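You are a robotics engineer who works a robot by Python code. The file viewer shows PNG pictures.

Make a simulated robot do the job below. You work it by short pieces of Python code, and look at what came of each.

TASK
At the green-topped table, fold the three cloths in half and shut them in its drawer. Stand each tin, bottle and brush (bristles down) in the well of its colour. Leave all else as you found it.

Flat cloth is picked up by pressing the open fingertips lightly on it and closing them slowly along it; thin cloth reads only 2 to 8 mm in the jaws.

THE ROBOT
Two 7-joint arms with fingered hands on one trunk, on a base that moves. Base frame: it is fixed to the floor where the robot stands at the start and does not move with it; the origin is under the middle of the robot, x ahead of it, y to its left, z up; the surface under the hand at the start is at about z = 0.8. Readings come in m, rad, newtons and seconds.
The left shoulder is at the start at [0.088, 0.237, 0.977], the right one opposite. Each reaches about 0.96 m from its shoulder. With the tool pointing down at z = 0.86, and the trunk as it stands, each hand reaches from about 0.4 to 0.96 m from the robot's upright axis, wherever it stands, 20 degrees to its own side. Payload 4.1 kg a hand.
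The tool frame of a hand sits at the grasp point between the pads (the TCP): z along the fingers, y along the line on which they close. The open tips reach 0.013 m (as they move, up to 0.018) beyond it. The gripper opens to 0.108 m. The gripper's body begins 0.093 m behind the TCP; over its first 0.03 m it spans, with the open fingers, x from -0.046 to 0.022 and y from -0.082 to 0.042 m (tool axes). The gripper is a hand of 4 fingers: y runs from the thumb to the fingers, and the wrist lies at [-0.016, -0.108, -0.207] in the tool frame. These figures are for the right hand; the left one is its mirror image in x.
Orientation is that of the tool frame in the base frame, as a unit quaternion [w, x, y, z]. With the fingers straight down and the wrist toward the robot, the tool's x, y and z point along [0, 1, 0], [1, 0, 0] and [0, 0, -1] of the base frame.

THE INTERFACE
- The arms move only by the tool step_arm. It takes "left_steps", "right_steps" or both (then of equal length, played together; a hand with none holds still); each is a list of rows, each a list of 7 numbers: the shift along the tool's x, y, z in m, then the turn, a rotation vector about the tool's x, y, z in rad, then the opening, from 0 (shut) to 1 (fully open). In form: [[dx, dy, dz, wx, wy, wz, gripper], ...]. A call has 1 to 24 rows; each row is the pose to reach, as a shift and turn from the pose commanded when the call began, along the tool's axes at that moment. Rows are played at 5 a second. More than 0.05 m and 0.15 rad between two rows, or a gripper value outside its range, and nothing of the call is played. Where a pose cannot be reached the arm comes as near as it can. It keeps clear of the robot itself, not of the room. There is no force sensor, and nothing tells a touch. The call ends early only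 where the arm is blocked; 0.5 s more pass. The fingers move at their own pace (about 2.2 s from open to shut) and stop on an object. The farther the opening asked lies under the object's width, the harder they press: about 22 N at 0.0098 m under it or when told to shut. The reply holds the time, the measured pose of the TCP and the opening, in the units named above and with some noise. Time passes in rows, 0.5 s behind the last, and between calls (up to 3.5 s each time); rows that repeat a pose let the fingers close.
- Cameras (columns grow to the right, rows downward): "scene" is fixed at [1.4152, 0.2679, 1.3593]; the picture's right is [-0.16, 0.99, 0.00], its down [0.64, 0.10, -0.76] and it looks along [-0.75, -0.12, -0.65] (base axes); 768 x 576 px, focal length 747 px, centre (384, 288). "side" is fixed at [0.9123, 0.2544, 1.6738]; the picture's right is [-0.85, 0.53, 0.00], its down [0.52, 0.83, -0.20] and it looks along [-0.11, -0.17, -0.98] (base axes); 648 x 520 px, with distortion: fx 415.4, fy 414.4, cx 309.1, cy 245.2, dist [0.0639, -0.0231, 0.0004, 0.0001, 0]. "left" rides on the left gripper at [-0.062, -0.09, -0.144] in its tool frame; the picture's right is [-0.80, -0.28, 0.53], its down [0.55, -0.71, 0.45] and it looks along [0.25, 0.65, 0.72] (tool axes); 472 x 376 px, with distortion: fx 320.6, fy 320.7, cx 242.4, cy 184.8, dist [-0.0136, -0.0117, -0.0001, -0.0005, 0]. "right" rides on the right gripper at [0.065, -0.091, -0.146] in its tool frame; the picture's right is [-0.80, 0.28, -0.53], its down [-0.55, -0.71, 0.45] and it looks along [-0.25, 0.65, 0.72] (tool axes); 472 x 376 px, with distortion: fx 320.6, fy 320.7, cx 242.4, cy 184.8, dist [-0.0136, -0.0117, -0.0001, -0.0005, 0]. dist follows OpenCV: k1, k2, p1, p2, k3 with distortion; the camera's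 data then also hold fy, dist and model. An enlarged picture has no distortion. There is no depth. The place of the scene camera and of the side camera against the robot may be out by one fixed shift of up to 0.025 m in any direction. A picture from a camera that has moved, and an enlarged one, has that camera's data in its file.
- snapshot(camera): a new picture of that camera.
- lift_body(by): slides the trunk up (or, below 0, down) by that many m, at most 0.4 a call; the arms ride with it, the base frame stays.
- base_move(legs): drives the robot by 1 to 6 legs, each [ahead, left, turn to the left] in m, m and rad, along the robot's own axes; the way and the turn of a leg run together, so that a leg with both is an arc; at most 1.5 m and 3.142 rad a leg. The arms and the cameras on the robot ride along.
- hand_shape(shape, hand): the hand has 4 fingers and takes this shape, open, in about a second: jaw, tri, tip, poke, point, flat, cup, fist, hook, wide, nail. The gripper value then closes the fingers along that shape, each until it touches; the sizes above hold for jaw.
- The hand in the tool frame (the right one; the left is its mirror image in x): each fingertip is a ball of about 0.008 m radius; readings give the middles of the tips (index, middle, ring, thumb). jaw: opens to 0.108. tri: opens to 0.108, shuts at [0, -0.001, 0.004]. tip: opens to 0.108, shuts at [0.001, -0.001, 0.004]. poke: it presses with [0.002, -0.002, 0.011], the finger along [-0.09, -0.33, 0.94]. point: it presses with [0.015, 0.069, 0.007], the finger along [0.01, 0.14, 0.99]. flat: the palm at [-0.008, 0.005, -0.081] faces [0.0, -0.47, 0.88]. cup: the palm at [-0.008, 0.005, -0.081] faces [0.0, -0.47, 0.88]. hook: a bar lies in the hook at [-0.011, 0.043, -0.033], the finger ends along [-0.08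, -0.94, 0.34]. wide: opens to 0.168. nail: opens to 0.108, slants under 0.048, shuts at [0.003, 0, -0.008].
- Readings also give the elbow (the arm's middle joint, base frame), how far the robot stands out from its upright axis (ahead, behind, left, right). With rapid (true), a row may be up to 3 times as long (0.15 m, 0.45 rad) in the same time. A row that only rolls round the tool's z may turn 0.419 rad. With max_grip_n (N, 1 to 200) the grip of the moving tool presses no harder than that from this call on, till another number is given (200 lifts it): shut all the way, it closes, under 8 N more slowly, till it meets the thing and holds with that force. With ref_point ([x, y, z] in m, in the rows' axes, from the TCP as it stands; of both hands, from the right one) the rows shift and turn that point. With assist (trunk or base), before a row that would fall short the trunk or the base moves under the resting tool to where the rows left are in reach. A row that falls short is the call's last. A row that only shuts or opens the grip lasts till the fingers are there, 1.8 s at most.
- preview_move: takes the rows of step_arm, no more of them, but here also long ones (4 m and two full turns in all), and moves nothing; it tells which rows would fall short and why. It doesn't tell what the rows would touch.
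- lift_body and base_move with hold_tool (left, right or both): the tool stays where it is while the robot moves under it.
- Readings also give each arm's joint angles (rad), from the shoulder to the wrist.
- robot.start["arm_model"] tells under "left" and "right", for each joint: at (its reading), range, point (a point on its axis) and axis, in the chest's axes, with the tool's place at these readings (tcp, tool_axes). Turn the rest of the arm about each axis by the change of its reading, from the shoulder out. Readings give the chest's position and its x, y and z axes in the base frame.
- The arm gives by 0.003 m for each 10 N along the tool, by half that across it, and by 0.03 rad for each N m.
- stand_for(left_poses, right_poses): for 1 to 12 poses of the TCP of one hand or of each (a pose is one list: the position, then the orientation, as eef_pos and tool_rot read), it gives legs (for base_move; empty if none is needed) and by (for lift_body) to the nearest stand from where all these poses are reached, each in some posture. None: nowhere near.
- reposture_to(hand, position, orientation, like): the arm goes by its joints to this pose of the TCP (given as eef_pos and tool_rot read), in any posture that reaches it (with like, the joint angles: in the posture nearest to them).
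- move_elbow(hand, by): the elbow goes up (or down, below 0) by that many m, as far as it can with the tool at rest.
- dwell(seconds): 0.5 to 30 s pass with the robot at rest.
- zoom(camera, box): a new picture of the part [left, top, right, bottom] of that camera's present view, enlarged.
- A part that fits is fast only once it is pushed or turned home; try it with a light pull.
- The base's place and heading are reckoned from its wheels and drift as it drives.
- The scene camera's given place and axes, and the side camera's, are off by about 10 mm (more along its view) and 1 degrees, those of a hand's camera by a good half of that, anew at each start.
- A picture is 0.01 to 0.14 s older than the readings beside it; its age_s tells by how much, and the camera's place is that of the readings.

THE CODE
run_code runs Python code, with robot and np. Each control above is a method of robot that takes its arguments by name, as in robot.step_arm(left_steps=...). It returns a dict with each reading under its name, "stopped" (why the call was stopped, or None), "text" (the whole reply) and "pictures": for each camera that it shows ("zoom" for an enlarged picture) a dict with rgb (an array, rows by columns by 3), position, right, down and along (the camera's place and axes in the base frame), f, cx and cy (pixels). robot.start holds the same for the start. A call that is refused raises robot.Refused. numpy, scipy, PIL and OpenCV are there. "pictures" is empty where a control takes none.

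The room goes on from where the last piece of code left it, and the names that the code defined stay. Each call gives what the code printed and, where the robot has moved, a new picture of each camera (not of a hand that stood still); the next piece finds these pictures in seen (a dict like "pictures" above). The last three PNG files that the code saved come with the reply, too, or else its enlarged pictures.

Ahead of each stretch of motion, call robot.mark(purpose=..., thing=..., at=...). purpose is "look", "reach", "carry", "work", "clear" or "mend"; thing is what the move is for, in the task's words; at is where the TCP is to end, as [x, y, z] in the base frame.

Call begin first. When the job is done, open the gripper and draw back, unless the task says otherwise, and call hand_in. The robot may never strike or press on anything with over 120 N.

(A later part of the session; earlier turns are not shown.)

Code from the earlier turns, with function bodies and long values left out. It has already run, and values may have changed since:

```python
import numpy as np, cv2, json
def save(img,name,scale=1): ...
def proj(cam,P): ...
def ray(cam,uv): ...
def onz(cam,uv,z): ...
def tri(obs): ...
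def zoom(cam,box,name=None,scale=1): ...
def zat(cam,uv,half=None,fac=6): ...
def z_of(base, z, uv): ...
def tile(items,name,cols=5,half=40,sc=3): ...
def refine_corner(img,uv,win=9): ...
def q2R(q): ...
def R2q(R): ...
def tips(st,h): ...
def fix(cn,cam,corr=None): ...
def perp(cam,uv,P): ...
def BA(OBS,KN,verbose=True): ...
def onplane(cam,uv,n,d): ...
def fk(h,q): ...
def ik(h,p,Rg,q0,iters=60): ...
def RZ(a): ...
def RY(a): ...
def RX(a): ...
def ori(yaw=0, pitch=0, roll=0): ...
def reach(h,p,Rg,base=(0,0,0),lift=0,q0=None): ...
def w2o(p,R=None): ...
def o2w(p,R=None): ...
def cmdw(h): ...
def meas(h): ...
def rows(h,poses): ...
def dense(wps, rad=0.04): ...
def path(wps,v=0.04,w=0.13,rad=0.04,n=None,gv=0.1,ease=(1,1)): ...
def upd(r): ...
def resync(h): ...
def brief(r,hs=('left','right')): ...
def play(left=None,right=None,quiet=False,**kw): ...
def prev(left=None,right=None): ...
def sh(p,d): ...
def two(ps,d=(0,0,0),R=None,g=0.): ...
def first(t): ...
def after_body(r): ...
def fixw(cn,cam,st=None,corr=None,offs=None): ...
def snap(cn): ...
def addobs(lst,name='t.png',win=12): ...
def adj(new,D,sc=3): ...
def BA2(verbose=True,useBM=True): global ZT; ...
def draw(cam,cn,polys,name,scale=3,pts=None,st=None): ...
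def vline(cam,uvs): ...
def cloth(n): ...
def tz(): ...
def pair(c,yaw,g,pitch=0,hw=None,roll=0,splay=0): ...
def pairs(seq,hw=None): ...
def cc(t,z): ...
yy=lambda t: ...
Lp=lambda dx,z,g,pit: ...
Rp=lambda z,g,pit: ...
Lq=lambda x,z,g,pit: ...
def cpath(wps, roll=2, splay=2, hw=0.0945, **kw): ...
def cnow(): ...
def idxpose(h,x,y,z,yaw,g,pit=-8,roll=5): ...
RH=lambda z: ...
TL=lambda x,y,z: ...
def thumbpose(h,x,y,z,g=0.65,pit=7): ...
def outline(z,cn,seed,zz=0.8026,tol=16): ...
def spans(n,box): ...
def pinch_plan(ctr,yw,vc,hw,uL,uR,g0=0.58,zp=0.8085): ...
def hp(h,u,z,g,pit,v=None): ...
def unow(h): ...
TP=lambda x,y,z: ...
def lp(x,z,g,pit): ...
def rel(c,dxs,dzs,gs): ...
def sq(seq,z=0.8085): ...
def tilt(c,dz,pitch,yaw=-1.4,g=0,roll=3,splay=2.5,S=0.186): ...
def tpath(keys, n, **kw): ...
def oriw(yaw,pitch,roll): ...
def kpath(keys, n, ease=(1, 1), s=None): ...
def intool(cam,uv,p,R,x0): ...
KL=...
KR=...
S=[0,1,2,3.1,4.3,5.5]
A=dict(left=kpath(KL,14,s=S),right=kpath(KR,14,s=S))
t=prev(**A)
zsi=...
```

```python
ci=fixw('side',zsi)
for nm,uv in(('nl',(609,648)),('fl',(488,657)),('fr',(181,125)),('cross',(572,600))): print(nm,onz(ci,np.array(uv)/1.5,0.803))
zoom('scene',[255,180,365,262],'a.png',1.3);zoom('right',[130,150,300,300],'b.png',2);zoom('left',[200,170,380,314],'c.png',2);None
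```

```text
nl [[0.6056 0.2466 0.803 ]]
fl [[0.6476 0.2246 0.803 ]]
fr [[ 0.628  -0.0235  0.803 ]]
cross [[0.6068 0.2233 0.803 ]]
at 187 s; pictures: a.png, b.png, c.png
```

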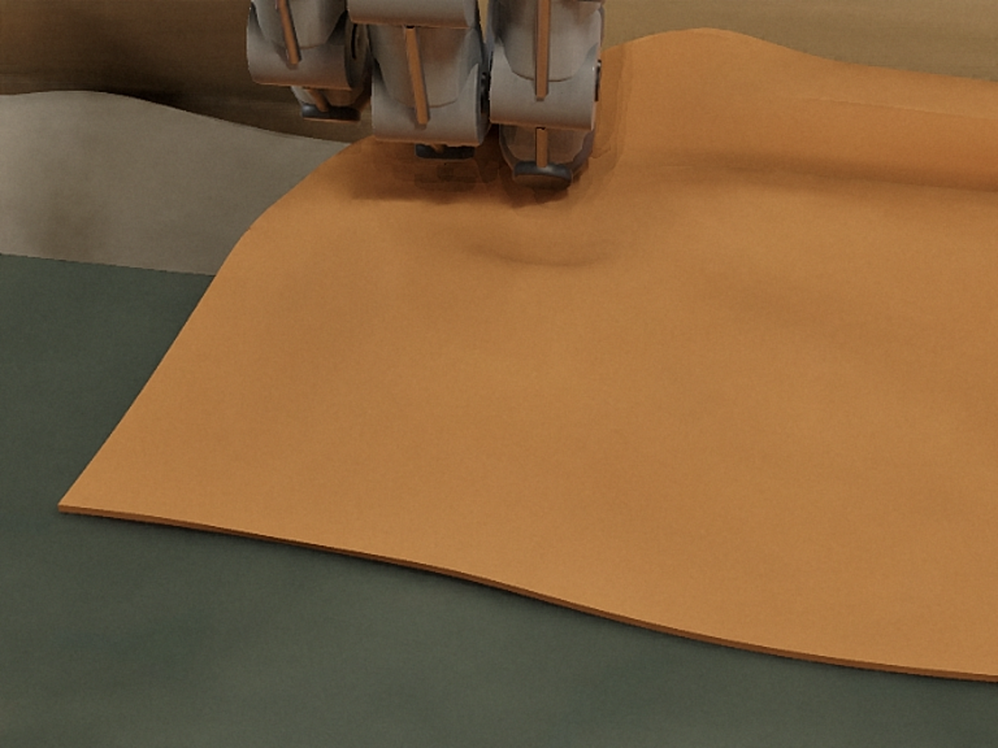

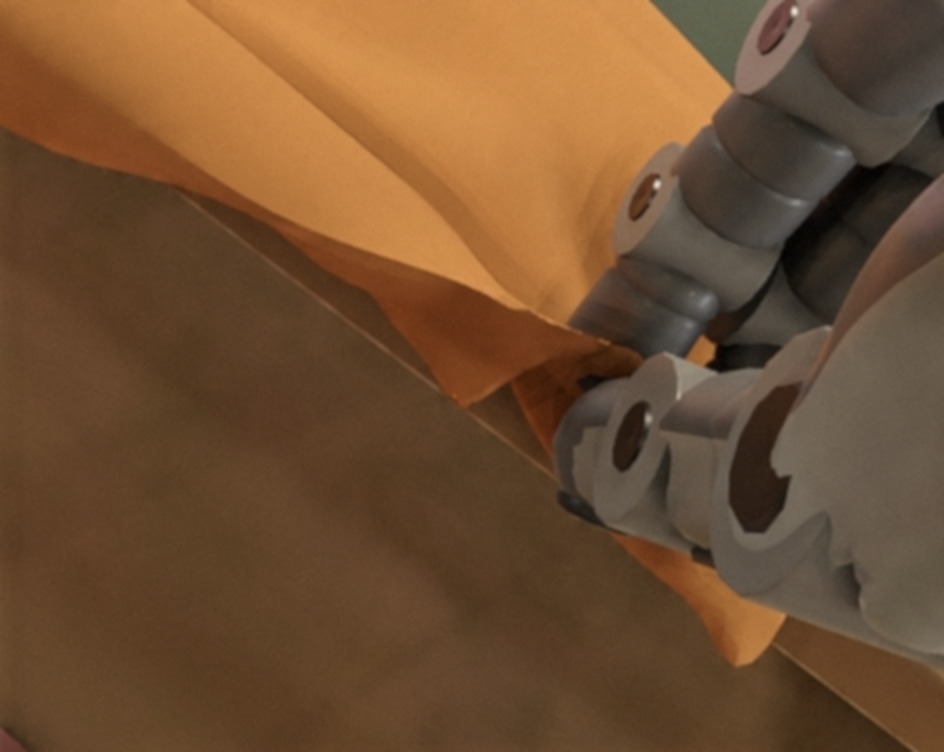

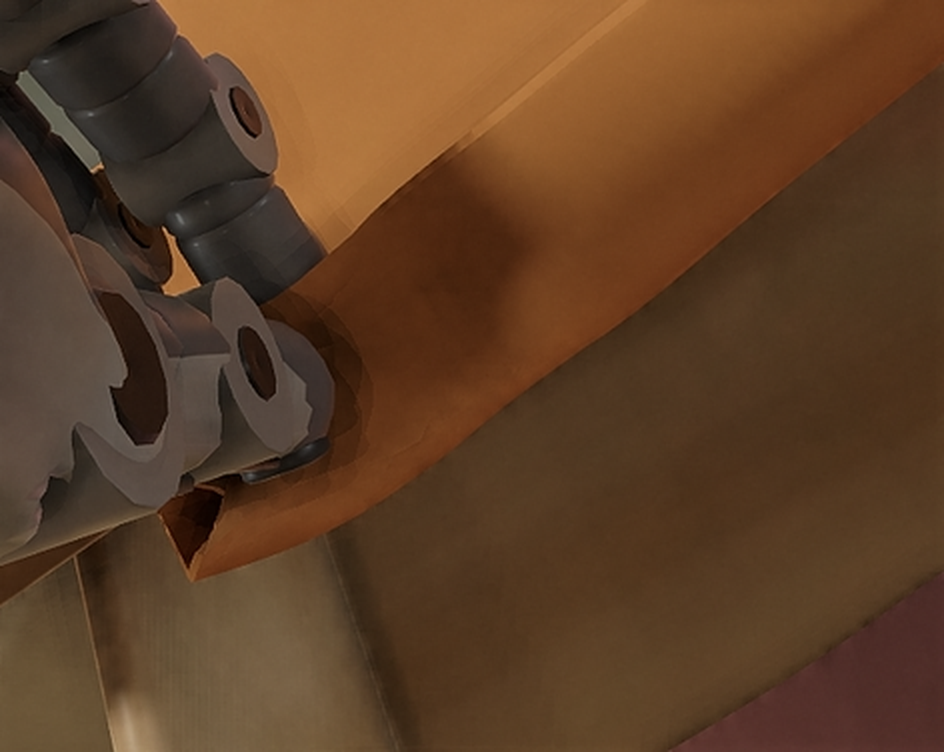

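```python
KL=[(0.535,0.208,0.823,-3.9,7,3,0),(0.529,0.208,0.797,-3.9,17,3,0),(0.517,0.208,0.77,-3.9,27,3,0),(0.495,0.208,0.75,-3.9,33,3,0),(0.465,0.208,0.745,-3.9,35,3,0),(0.435,0.208,0.745,-3.9,35,3,0)]
KR=[(0.53,0.022,0.824,3,7,-3,0),(0.521,0.023,0.798,3,8,-3,0),(0.508,0.024,0.772,3,8,-3,0),(0.486,0.024,0.753,3,6,-3,0),(0.456,0.024,0.748,3,3,-3,0),(0.426,0.024,0.748,3,0,-3,0)]
A=dict(left=kpath(KL,11),right=kpath(KR,11))
t=prev(**A);print(t)
```

```text
every row is in reach
left fingertips at the last pose, as now bent (base frame): [[0.448, 0.202, 0.75], [0.445, 0.221, 0.747], [0.44, 0.239, 0.751], [0.435, 0.209, 0.743]]
right fingertips at the last pose, as now bent (base frame): [[0.443, 0.036, 0.743], [0.439, 0.02, 0.744], [0.439, 0.002, 0.749], [0.429, 0.031, 0.746]]
at 187 s; pictures: scene, side
```

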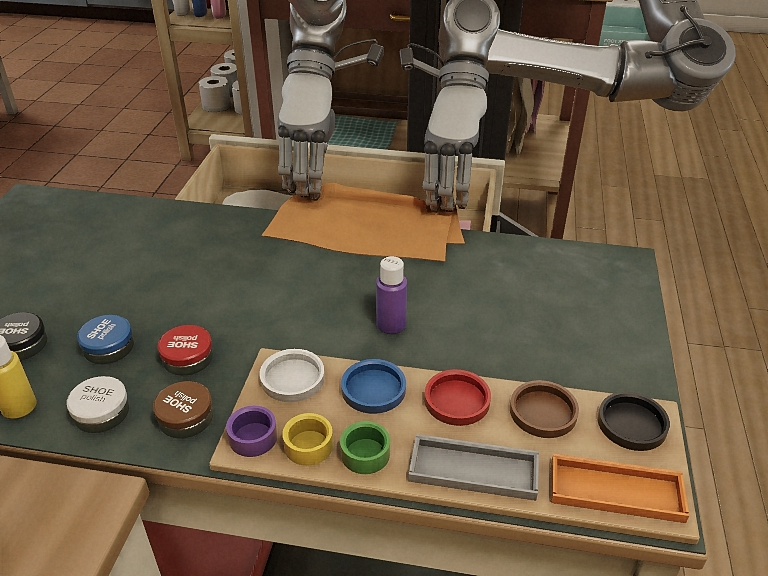

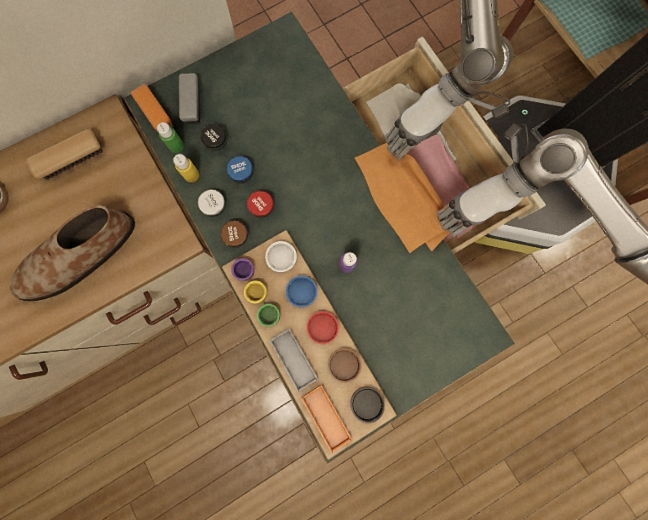

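```python
r=play(**A)
print(r['left_fingertips'],r['right_fingertips'])
zsi=zoom('side',[385,115,515,255],'c.png',1.5)
```

```text
t 189.7 stopped None base [-0.096, 0.1903, 0.004] chest z 1.1378
  left [0.4341 0.2088 0.7446] err [-0.0009  0.0008 -0.0004] rot err [ 0.     0.003 -0.005] w 0.0 elbow [0.216, 0.559, 0.858] q [0.632, 0.476, -1.548, 1.953, -0.632, -1.627, 1.63]
  right [0.4258 0.025  0.7475] err [-0.0002  0.001  -0.0005] rot err [-0.003  0.003  0.002] w 0.0035 elbow [0.338, -0.23, 1.182] q [1.501, 0.899, -1.906, 2.129, -2.557, 1.133, -1.264]
[[-0.0095, 0.0153, 0.0023], [0.01, 0.0092, 0.0045], [0.0284, 0.007, 0.0], [-0.0027, 0.0014, 0.0026]] [[0.0082, 0.0181, 0.0037], [-0.0091, 0.0118, 0.0042], [-0.0268, 0.0119, -0.0007], [0.0031, 0.0042, 0.0013]]
at 190 s; pictures: scene, right, left, side, c.png
```

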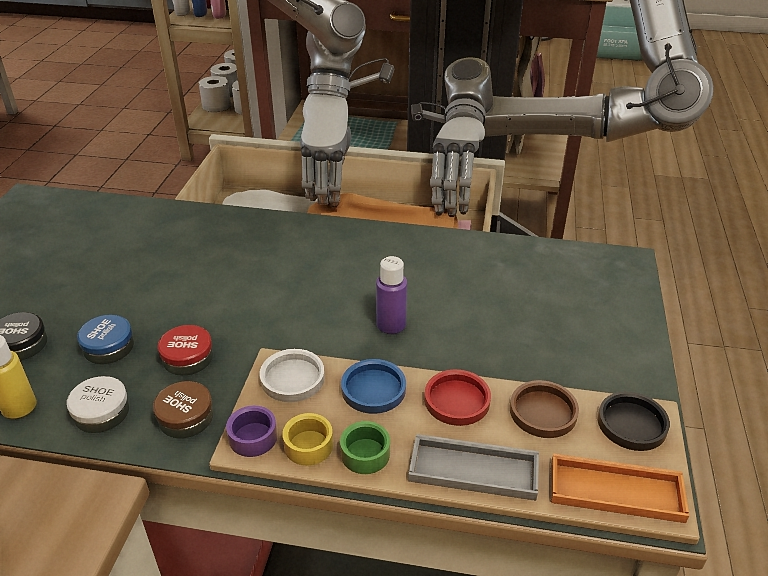

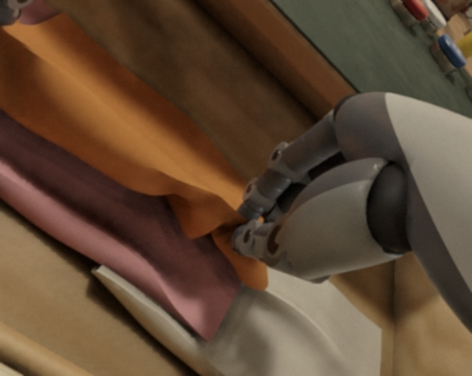

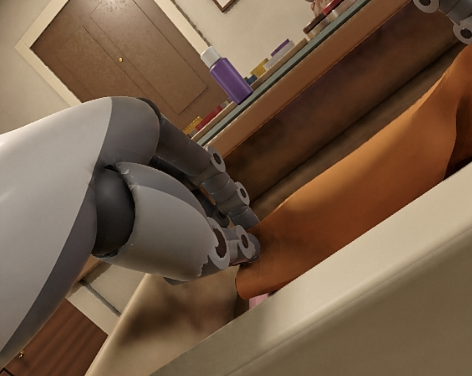

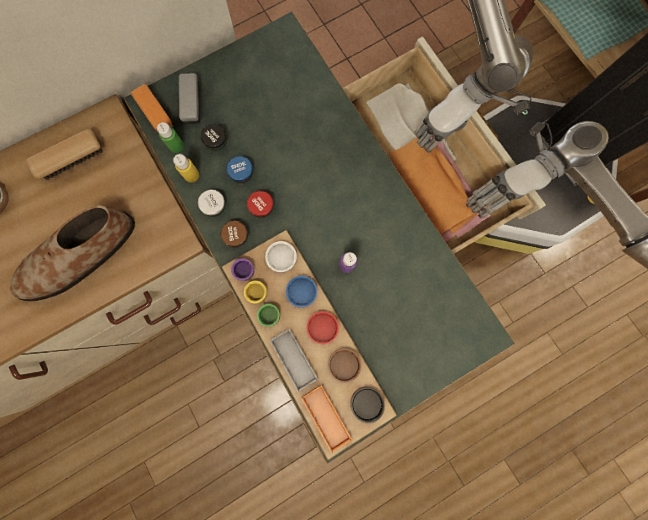

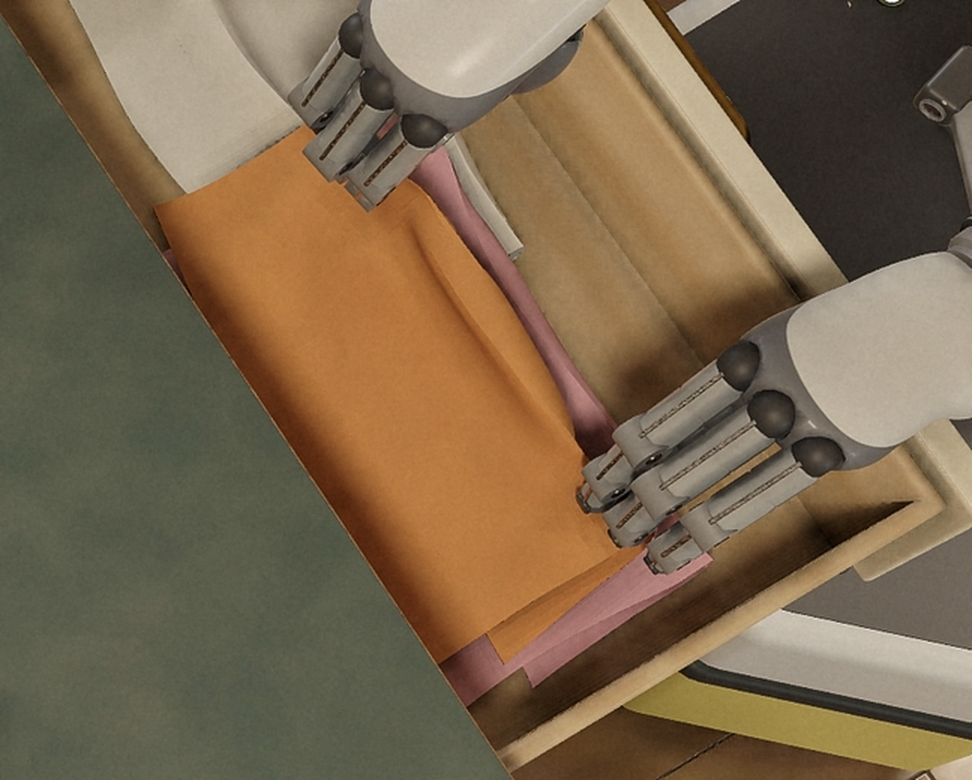

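```python
ci=fixw('side',zsi)
for nm,uv in(('nl',(504,663)),('fl~',(440,663)),('fr',(155,208)),('cross',(484,632))): print(nm,onz(ci,np.array(uv)/1.5,0.698))
b=zoom('right',[0,0,330,330],'b.png',2);a=zoom('side',[432,205,482,245],'a.png')
cb=fixw('right',b)
```

```text
nl [[0.502  0.2376 0.698 ]]
fl~ [[0.5257 0.2227 0.698 ]]
fr [[ 0.512  -0.0195  0.698 ]]
cross [[0.5013 0.2216 0.698 ]]
at 191 s; pictures: b.png, a.png
```

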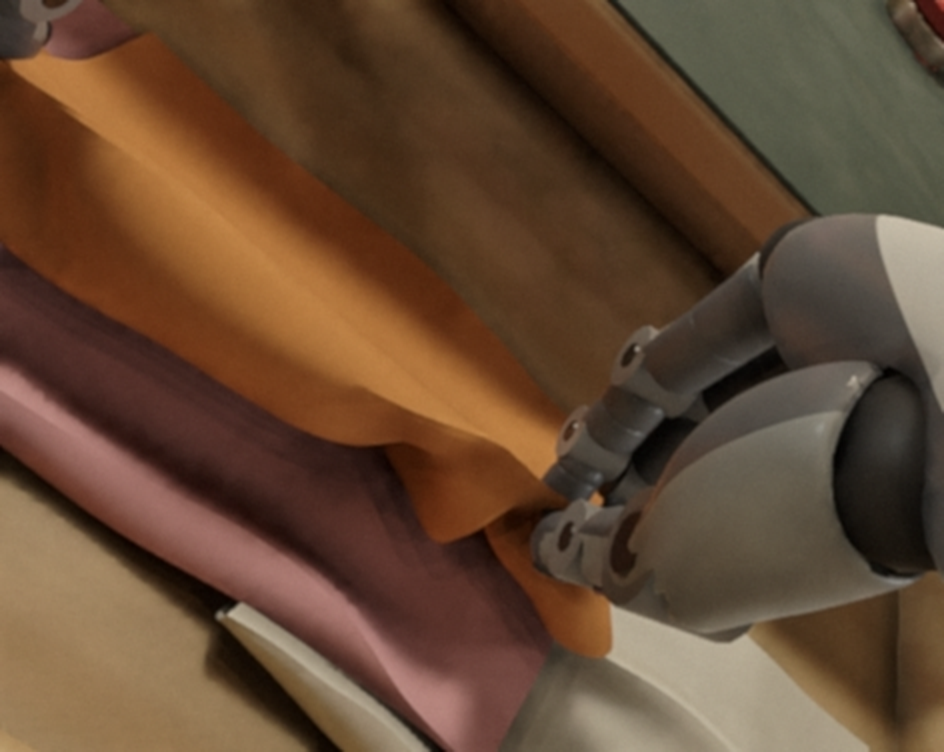

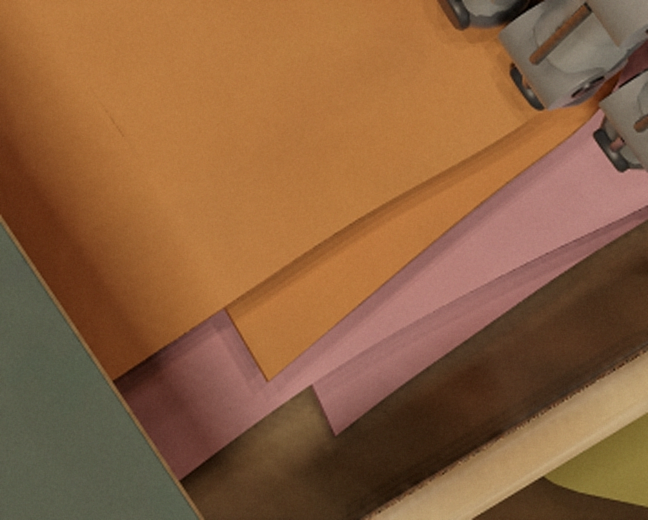

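```python
for uv in((152,35),(250,125),(350,205),(460,292),(555,400)): print(onz(cb,np.array(uv)/2,0.696))
```

```text
[[0.5306 0.218  0.696 ]]
[[0.5275 0.1771 0.696 ]]
[[0.5288 0.1354 0.696 ]]
[[0.5309 0.0852 0.696 ]]
[[0.5184 0.031  0.696 ]]
at 191 s; pictures: none, as the robot has not moved
```

```python
robot.mark(purpose='clear',thing='orange cloth',at=[0.40,0.116,0.84])
L=[(0.432,0.745,35,0.1),(0.428,0.745,35,0.2),(0.422,0.746,33,0.29),(0.416,0.749,29,0.35),(0.410,0.755,24,0.38),(0.406,0.768,19,0.38),(0.404,0.79,15,0.38),(0.403,0.82,12,0.38),(0.403,0.84,10,0.38)]
Rr=[(0.422,0.748,0,0.1),(0.416,0.747,0,0.2),(0.408,0.746,0,0.29),(0.401,0.746,0,0.35),(0.396,0.75,0,0.38),(0.393,0.765,1,0.38),(0.393,0.79,3,0.38),(0.393,0.82,6,0.38),(0.393,0.84,8,0.38)]
A=dict(left=[(np.array([x,0.208,z]),oriw(-3.9,p,3),g) for x,z,p,g in L],right=[(np.array([x,0.024,z]),oriw(3,p,-3),g) for x,z,p,g in Rr])
t=prev(**A);print(t)
if t.startswith('every'):
    r=play(**A)
    zsi=zoom('side',[375,100,515,255],'c.png',1.5);b=zoom('right',[0,70,330,376],'b.png',2);a=zoom('left',[220,70,472,350],'a.png',2)
```

```text
every row is in reach
left fingertips at the last pose, as now bent (base frame): [[0.417, 0.202, 0.839], [0.412, 0.222, 0.837], [0.41, 0.239, 0.843], [0.403, 0.209, 0.838]]
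right fingertips at the last pose, as now bent (base frame): [[0.411, 0.037, 0.838], [0.406, 0.02, 0.838], [0.405, 0.002, 0.843], [0.397, 0.031, 0.839]]
t 192.9 stopped None base [-0.096, 0.1903, 0.004] chest z 1.1382
  left [0.4026 0.2095 0.84  ] err [-0.0004  0.0015 -0.    ] rot err [-0.003 -0.004 -0.002] w 0.0365 elbow [0.255, 0.531, 0.882] q [0.73, 0.419, -1.229, 2.314, -0.007, -1.965, 1.356]
  right [0.3928 0.0258 0.8394] err [-0.0002  0.0018 -0.0006] rot err [ 0.005 -0.006  0.001] w 0.0394 elbow [0.323, -0.242, 1.232] q [1.621, 0.981, -1.847, 2.421, -2.581, 1.375, -1.159]
at 193 s; pictures: scene, right, left, side, c.png, b.png, a.png
```

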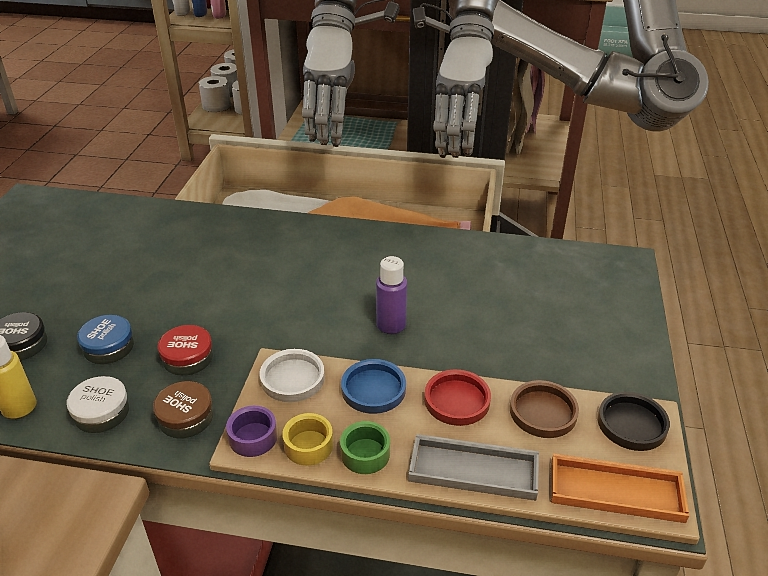

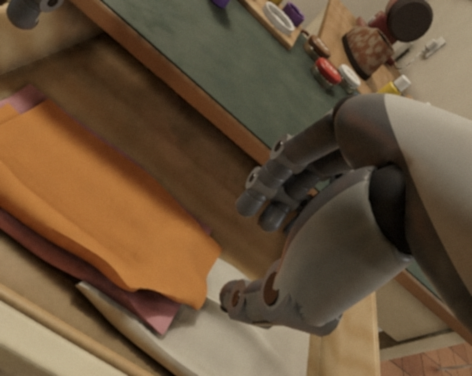

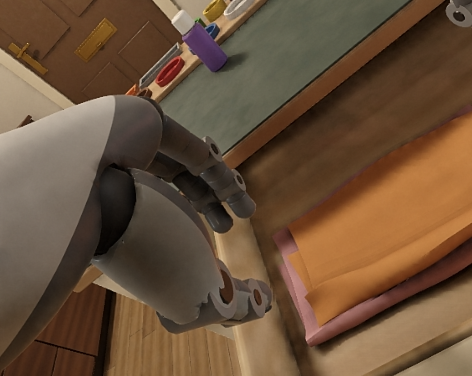

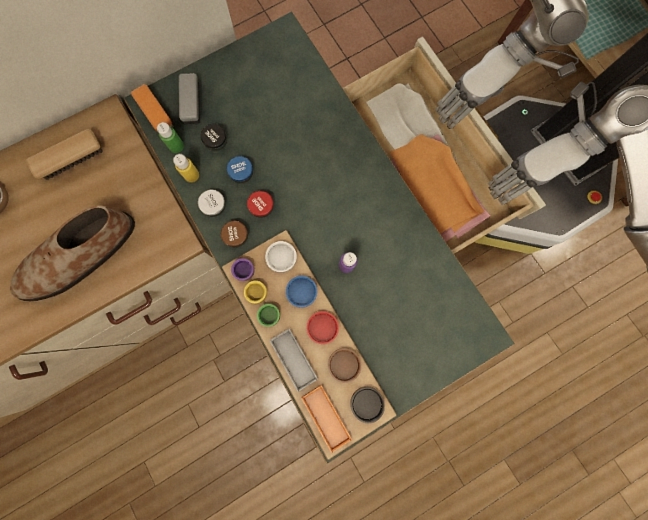

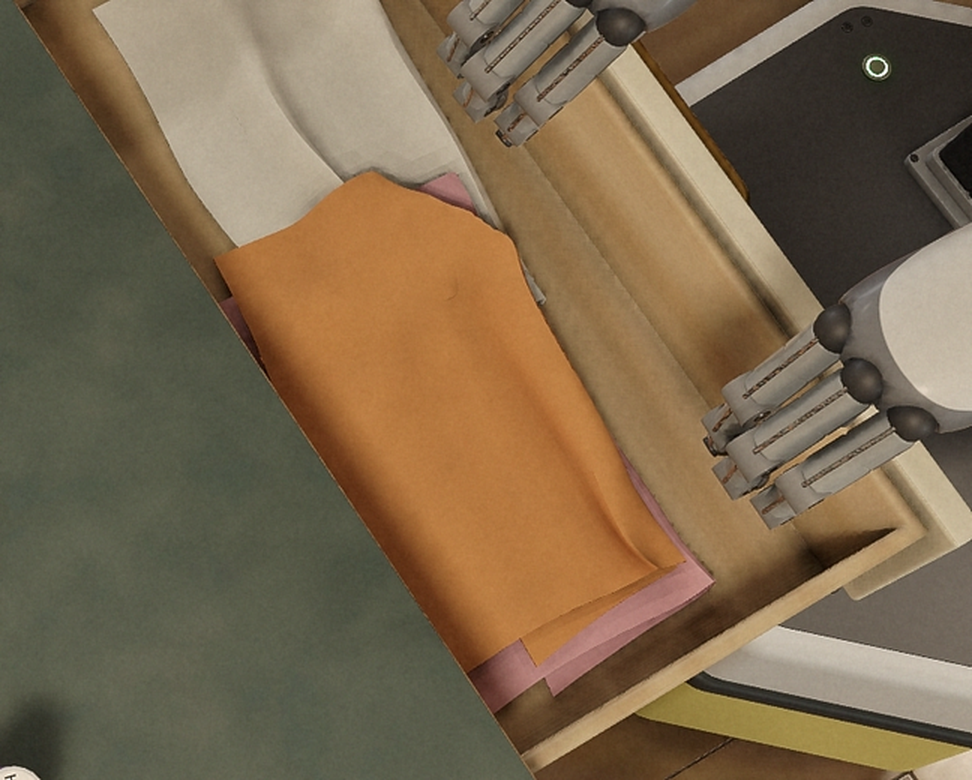

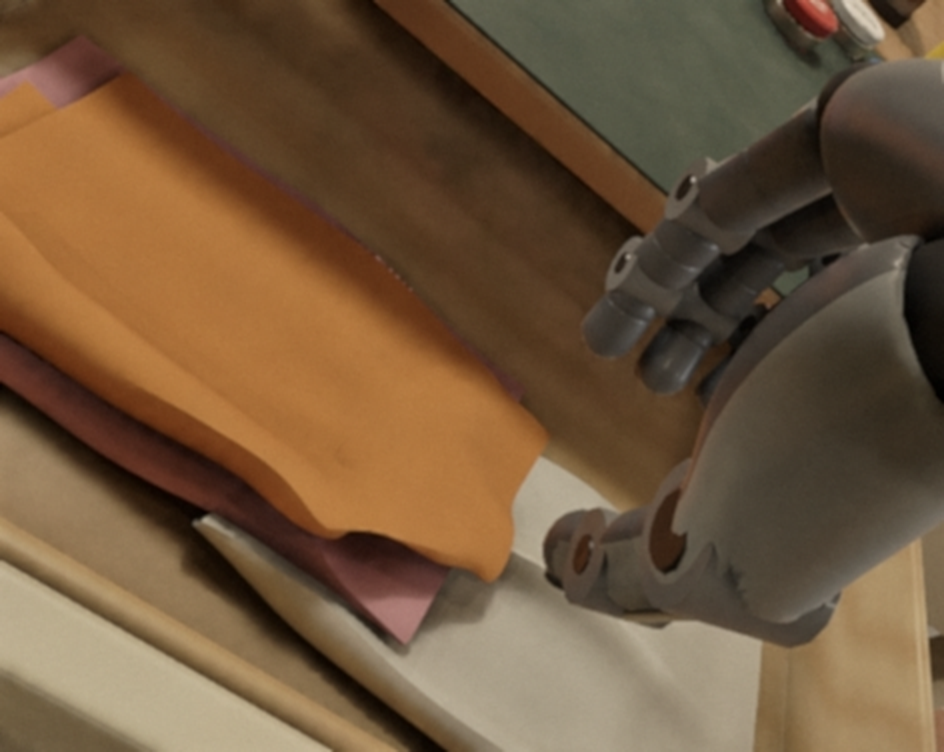

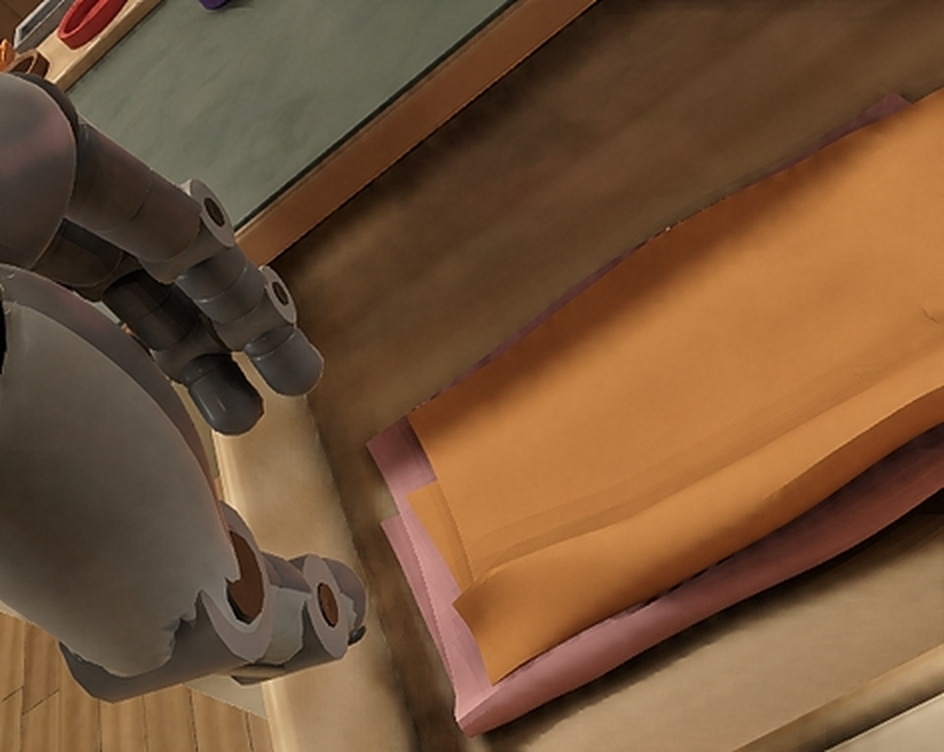

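```python
ci,cb,ca=fixw('side',zsi),fixw('right',b),fixw('left',a)
print('F',tri([(ci,np.array((372,172))/1.5),(cb,np.array((490,582))/2)]))
print('P',tri([(ci,np.array((511,240))/1.5),(cb,np.array((330,537))/2)]))
print('fr',tri([(ci,np.array((214,258))/1.5),(cb,np.array((549,438))/2)]))
print('fl',tri([(ca,np.array((408,415))/2),(cb,np.array((125,73))/2)]))
print('nl',tri([(ca,np.array((408,495))/2),(cb,np.array((27,80))/2),(ci,np.array((537,667))/1.5)]))
print('foldl',tri([(ca,np.array((491,686))/2),(ci,np.array((686,562))/1.5)]),tri([(ca,np.array((453,603))/2),(ci,np.array((657,570))/1.5)]))
zoom('right',[90,215,240,345],'b.png',2);zoom('scene',[295,180,400,230],'a.png',1.3);zoom('side',[385,125,455,185],'c.png',1.5);None
```

```text
F (array([ 0.4181, -0.0158,  0.7038]), [0.00020300611749346668, 0.0002030061174934687])
P (array([0.3905, 0.0527, 0.7234]), [0.0026630049969123097, 0.0026630049969122993])
fr (array([ 0.5053, -0.0243,  0.6878]), [0.0004534810077481274, 0.00045348100774808705])
fl (array([0.5229, 0.2179, 0.6979]), [0.0003652786091629619, 0.0003652786091628499])
nl (array([0.4937, 0.2361, 0.692 ]), [0.0012970788724353673, 0.0006307185542869803, 0.0010289903744894896])
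foldl (array([0.4047, 0.2327, 0.7006]), [0.0002423889602516318, 0.00024238896025162237]) (array([0.4272, 0.2284, 0.7164]), [0.0007234148273316804, 0.0007234148273316966])
at 193 s; pictures: b.png, a.png, c.png
```

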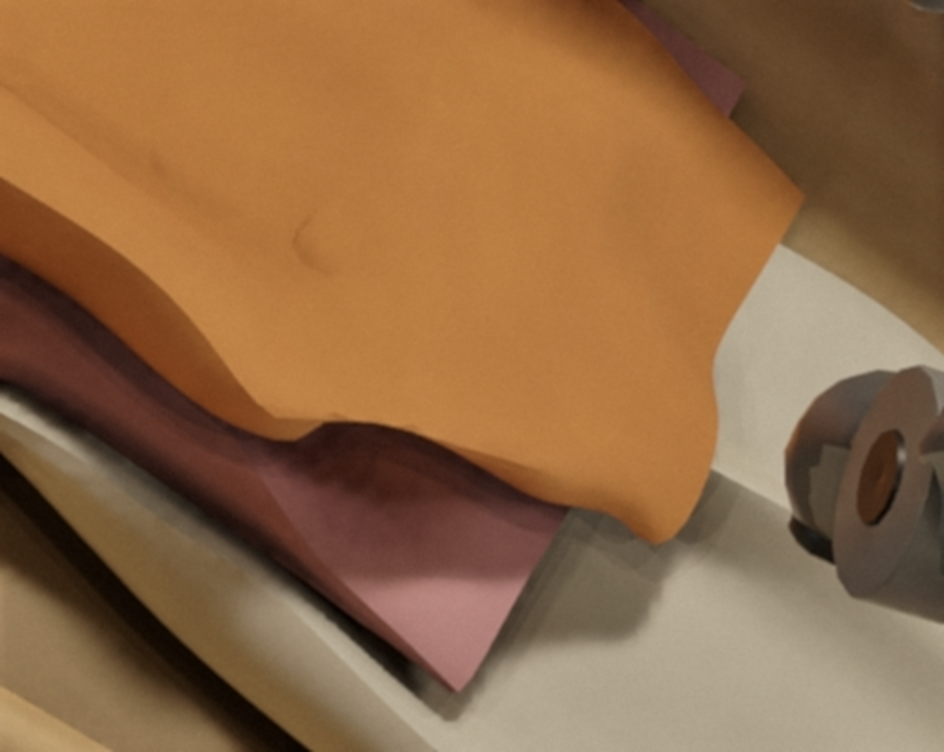

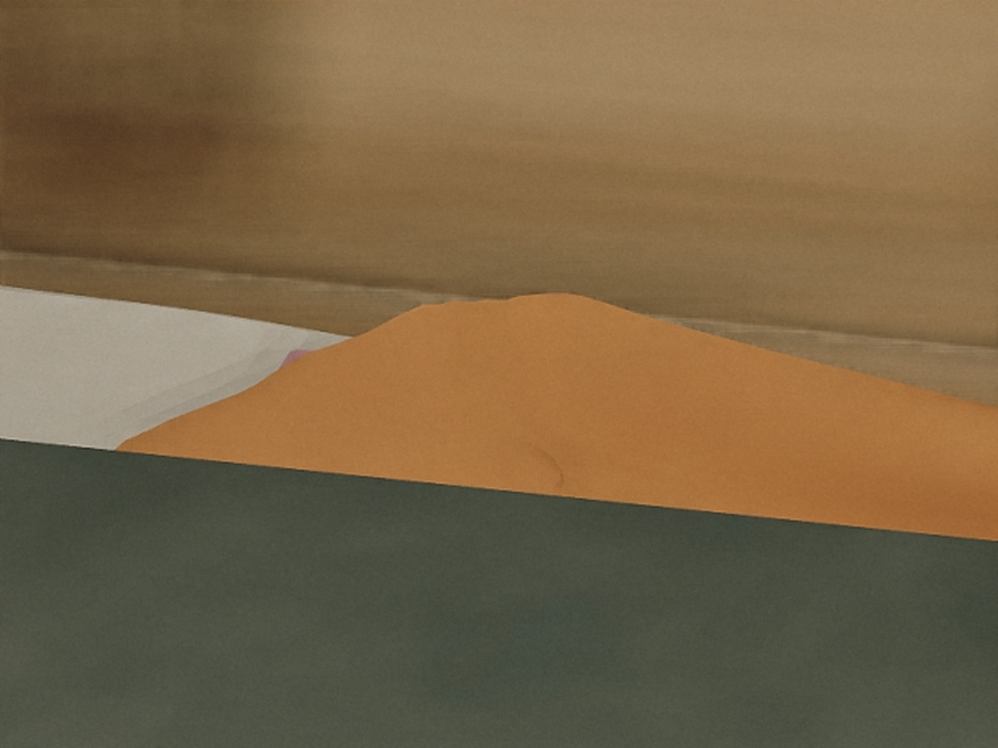

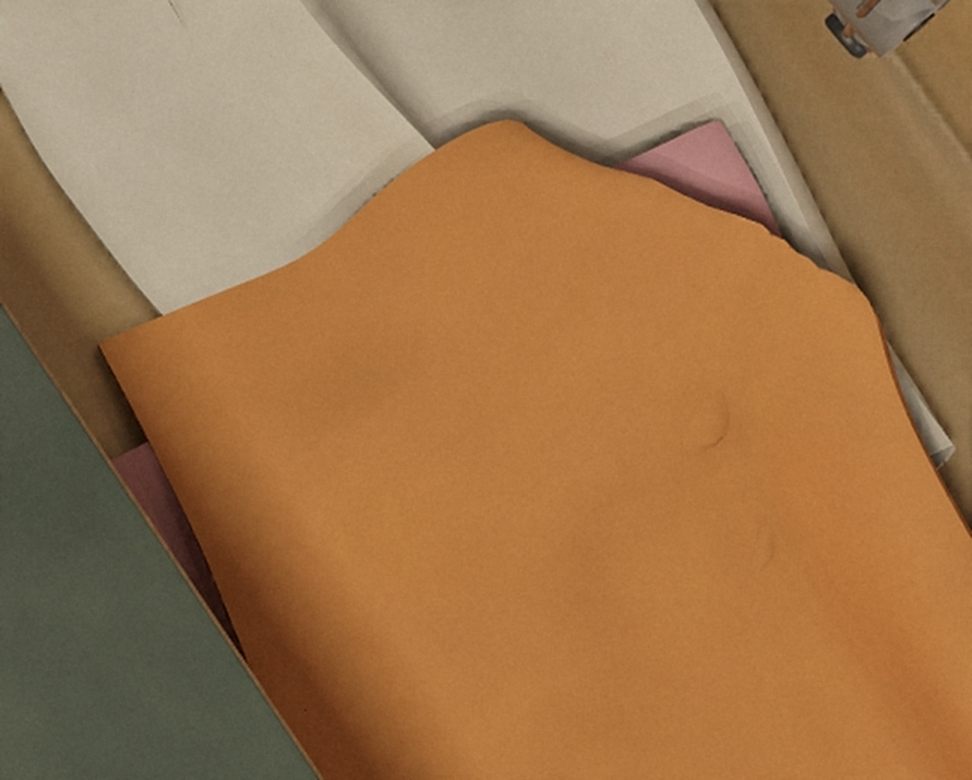

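```python
zb=zoom('right',[90,215,240,345]);zc=zoom('side',[385,125,455,185]);cb,ci=fixw('right',zb),fixw('side',zc)
def match(c1,pts,c2,poly,s1=1,s2=1):
    poly=np.array(poly,float)/s2;D=np.vstack([np.linspace(poly[i],poly[i+1],25) for i in range(len(poly)-1)])
    for uv in pts:
        best=min((tri([(c1,np.array(uv)/s1),(c2,d)]) for d in D),key=lambda t:sum(t[1]));print(uv,best[0],round(sum(best[1]),4))
print('fold');match(cb,[(330,420),(380,424),(430,437),(490,470),(540,497),(600,510),(660,543)],ci,[(880,325),(860,290),(815,262),(770,228),(715,208),(660,183),(600,162),(555,145),(510,120),(470,128)],2,1.5)
print('side edge');match(cb,[(700,495),(716,430),(714,360),(740,305),(780,240),(803,196)],ci,[(510,120),(470,128),(430,152),(380,195),(320,245),(240,283),(160,317),(100,345)],2,1.5)
print('pink corner',tri([(cb,np.array((458,690))/2),(ci,np.array((718,121))/1.5)]))
print('pink edge');match(cb,[(510,610),(565,512)],ci,[(718,121),(620,167),(540,205)],2,1.5)
print('white pleat');match(cb,[(730,478),(780,505)],ci,[(435,150),(380,97),(335,45),(300,0)],2,1.5)
```

```text
fold
(330, 420) [0.3954 0.0456 0.7253] 0.0001
(380, 424) [0.3981 0.0395 0.7264] 0.0001
(430, 437) [0.4009 0.032  0.7254] 0.0001
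(490, 470) [0.4049 0.0199 0.7191] 0.0002
(540, 497) [0.4083 0.0095 0.714 ] 0.0001
(600, 510) [ 0.4139 -0.0019  0.71  ] 0.0001
(660, 543) [ 0.4181 -0.016   0.7038] 0.0
side edge
(700, 495) [ 0.4268 -0.0178  0.7075] 0.0005
(716, 430) [ 0.4395 -0.0173  0.7058] 0.0
(714, 360) [ 0.4572 -0.0163  0.6961] 0.0001
(740, 305) [ 0.4642 -0.0137  0.7043] 0.0001
(780, 240) [ 0.4692 -0.01    0.7195] 0.0001
(803, 196) [ 0.4736 -0.0077  0.7276] 0.0
pink corner (array([0.3827, 0.0056, 0.7034]), [0.000375202585421249, 0.0003752025854211831])
pink edge
(510, 610) [0.39   0.0086 0.7172] 0.0016
(565, 512) [0.3984 0.0124 0.7328] 0.0016
white pleat
(730, 478) [ 0.4346 -0.0238  0.7039] 0.0002
(780, 505) [ 0.436  -0.0346  0.7031] 0.0
at 193 s; pictures: 424_zoom.png, 425_zoom.png
```

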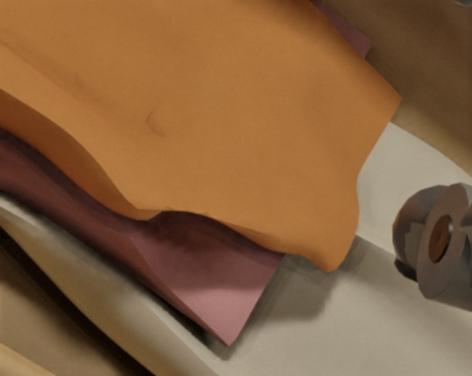

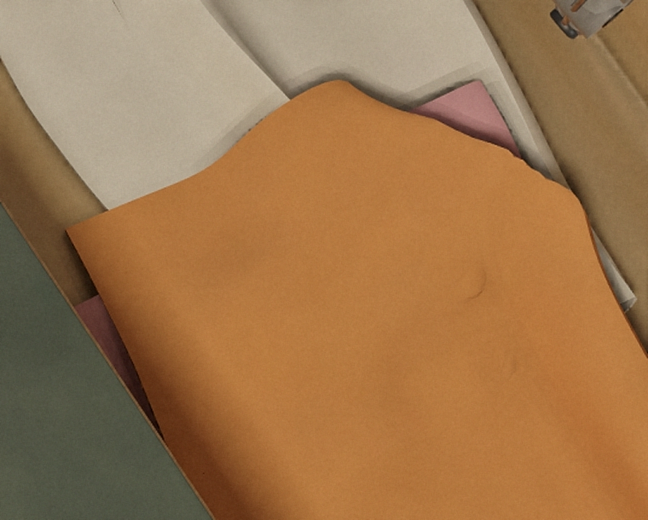

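```python
Rg=ori(25,15,-6)
def tp(th,g): 
    o=np.array([0.002-0.013*g,-(0.006+0.056*g),0.003]);return (np.array(th)-Rg@o,Rg,g)
G0=tp((0.393,-0.007,0.7115),0.38)
A=path([cmdw('right'),(G0[0]+[0,0,0.045],Rg,0.38),G0],v=[0.03,0.015],rad=0.02)
print(len(A),G0[0],prev(right=A))
```

```text
9 [0.4149 0.0068 0.7211] every row is in reach
right fingertips at the last pose, as now bent (base frame): [[0.437, 0.031, 0.723], [0.445, 0.014, 0.725], [0.451, -0.002, 0.731], [0.391, -0.003, 0.71]]
at 193 s; pictures: scene, side
```

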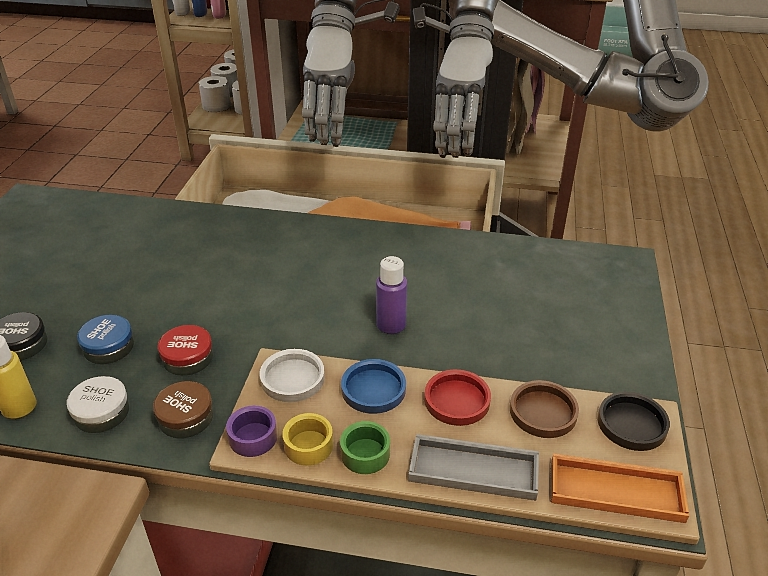

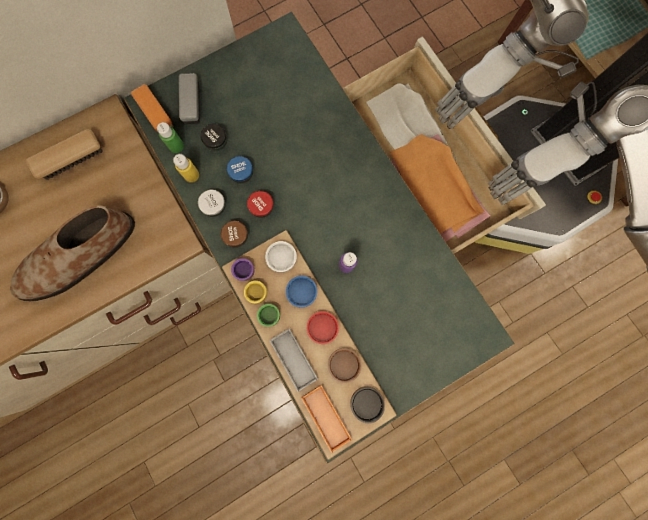

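```python
robot.mark(purpose='mend',thing='orange cloth',at=list(G0[0]))
r=play(right=A);print(r['right_fingertips'])
zoom('right',[150,150,330,330],'b.png',2);zoom('side',[385,125,465,195],'c.png',1.5);None
```

```text
t 195.7 stopped None base [-0.096, 0.1903, 0.004] chest z 1.1375
  right [0.4147 0.0075 0.7205] err [-0.0001  0.0008 -0.0007] rot err [ 0.001 -0.001 -0.003] w 0.0394 elbow [0.112, -0.347, 0.934] q [0.321, 0.991, -0.719, 2.204, -2.864, 0.949, -2.393]
[[0.0094, 0.0285, 0.0044], [-0.0102, 0.029, 0.0041], [-0.0271, 0.0285, -0.0005], [-0.0014, -0.0297, 0.003]]
at 196 s; pictures: scene, right, side, b.png, c.png
```

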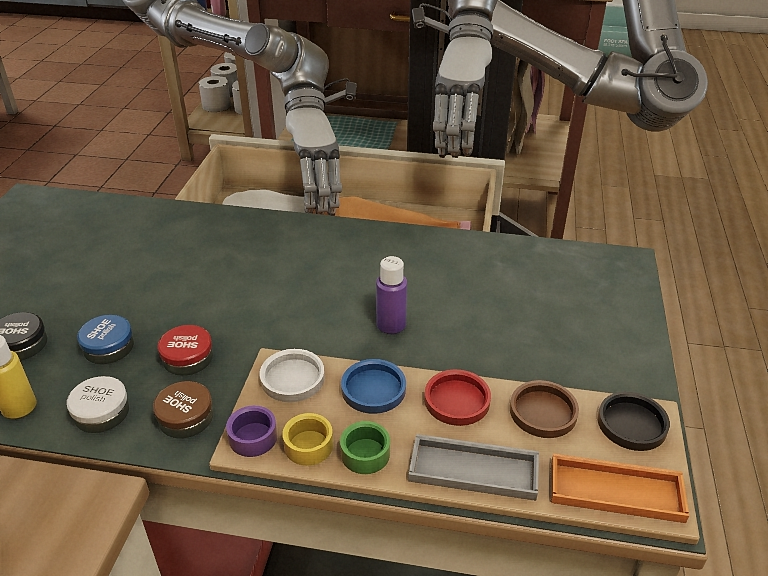

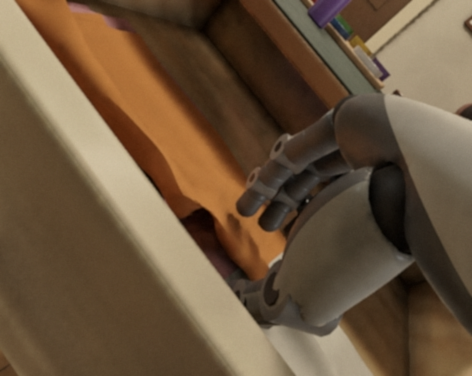

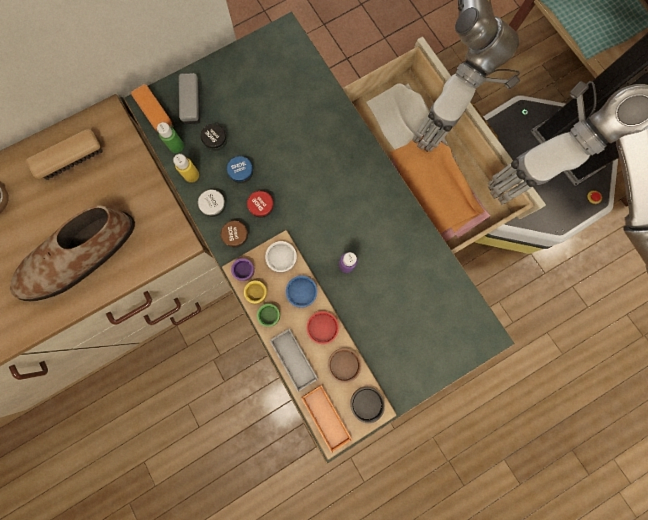

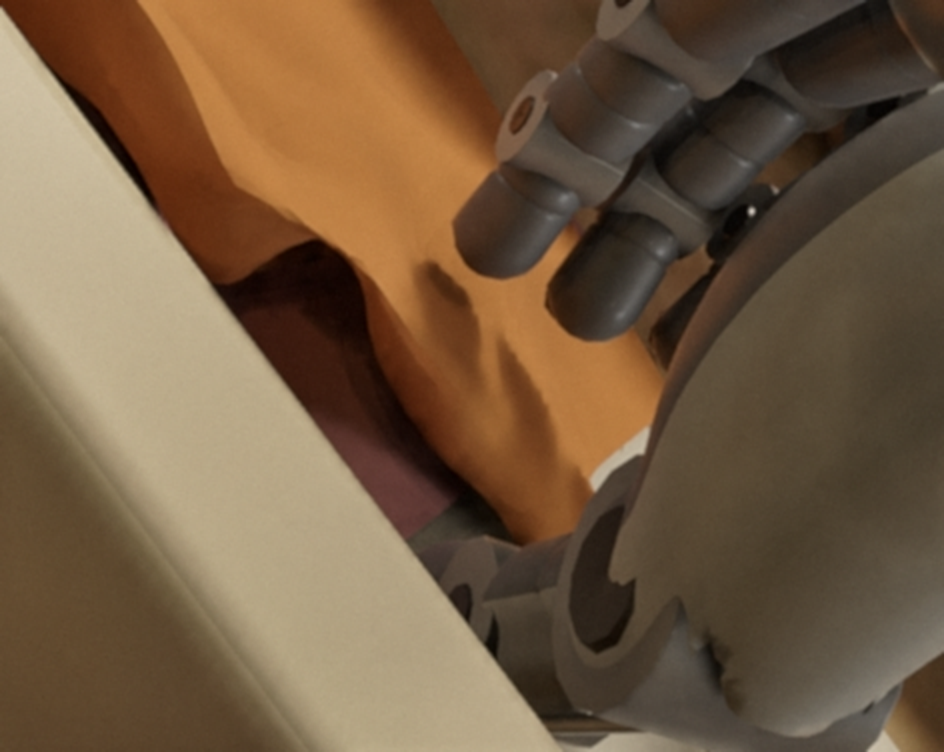

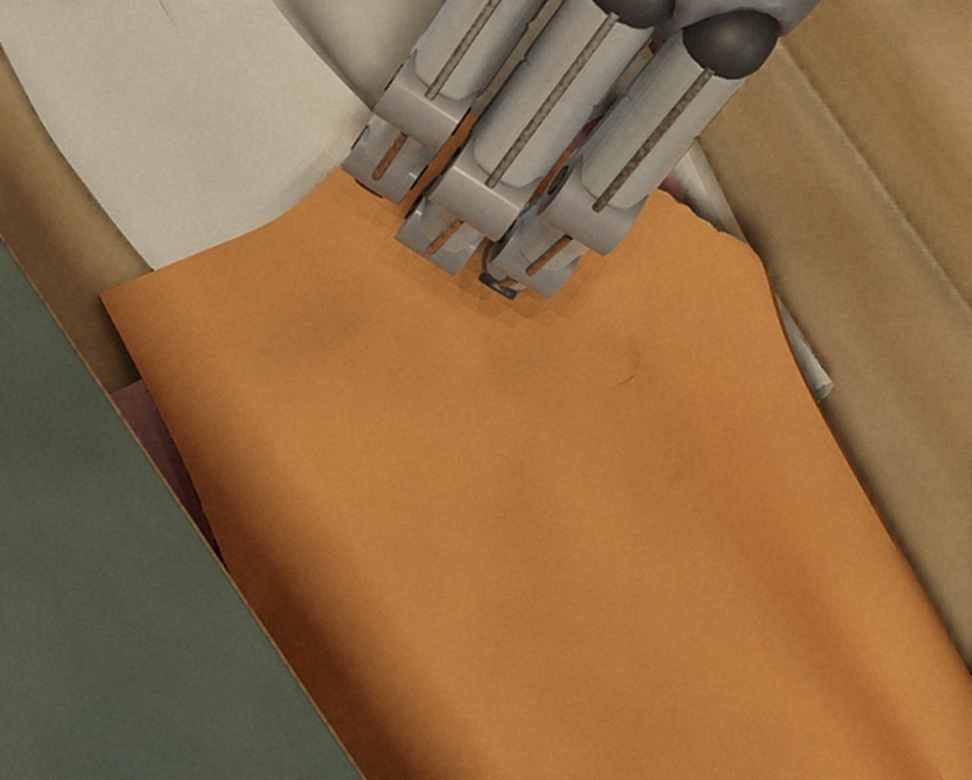

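```python
C=[tp((0.397,-0.005,0.7105),0.32),tp((0.402,-0.002,0.710),0.25),tp((0.407,0.001,0.710),0.18),tp((0.410,0.003,0.7105),0.11),tp((0.411,0.004,0.7115),0.05),tp((0.411,0.004,0.713),0.0),tp((0.411,0.004,0.715),0.0)]
r=play(right=C);print(r['right_fingertips'])
zoom('right',[150,150,330,330],'b.png',2);zoom('side',[385,125,465,195],'c.png',1.5);None
```

```text
t 198.0 stopped None base [-0.096, 0.1903, 0.004] chest z 1.1375
  right [0.4157 0.0058 0.7187] err [-0.0005  0.0012 -0.001 ] rot err [ 0.001 -0.001 -0.003] w 0.0 elbow [0.112, -0.348, 0.935] q [0.321, 0.995, -0.721, 2.197, -2.864, 0.941, -2.391]
[[0.0103, 0.0055, 0.0046], [-0.0089, 0.0053, 0.0069], [-0.0278, 0.0005, 0.0006], [0.0004, -0.0111, 0.0049]]
at 198 s; pictures: scene, right, side, b.png, c.png
```

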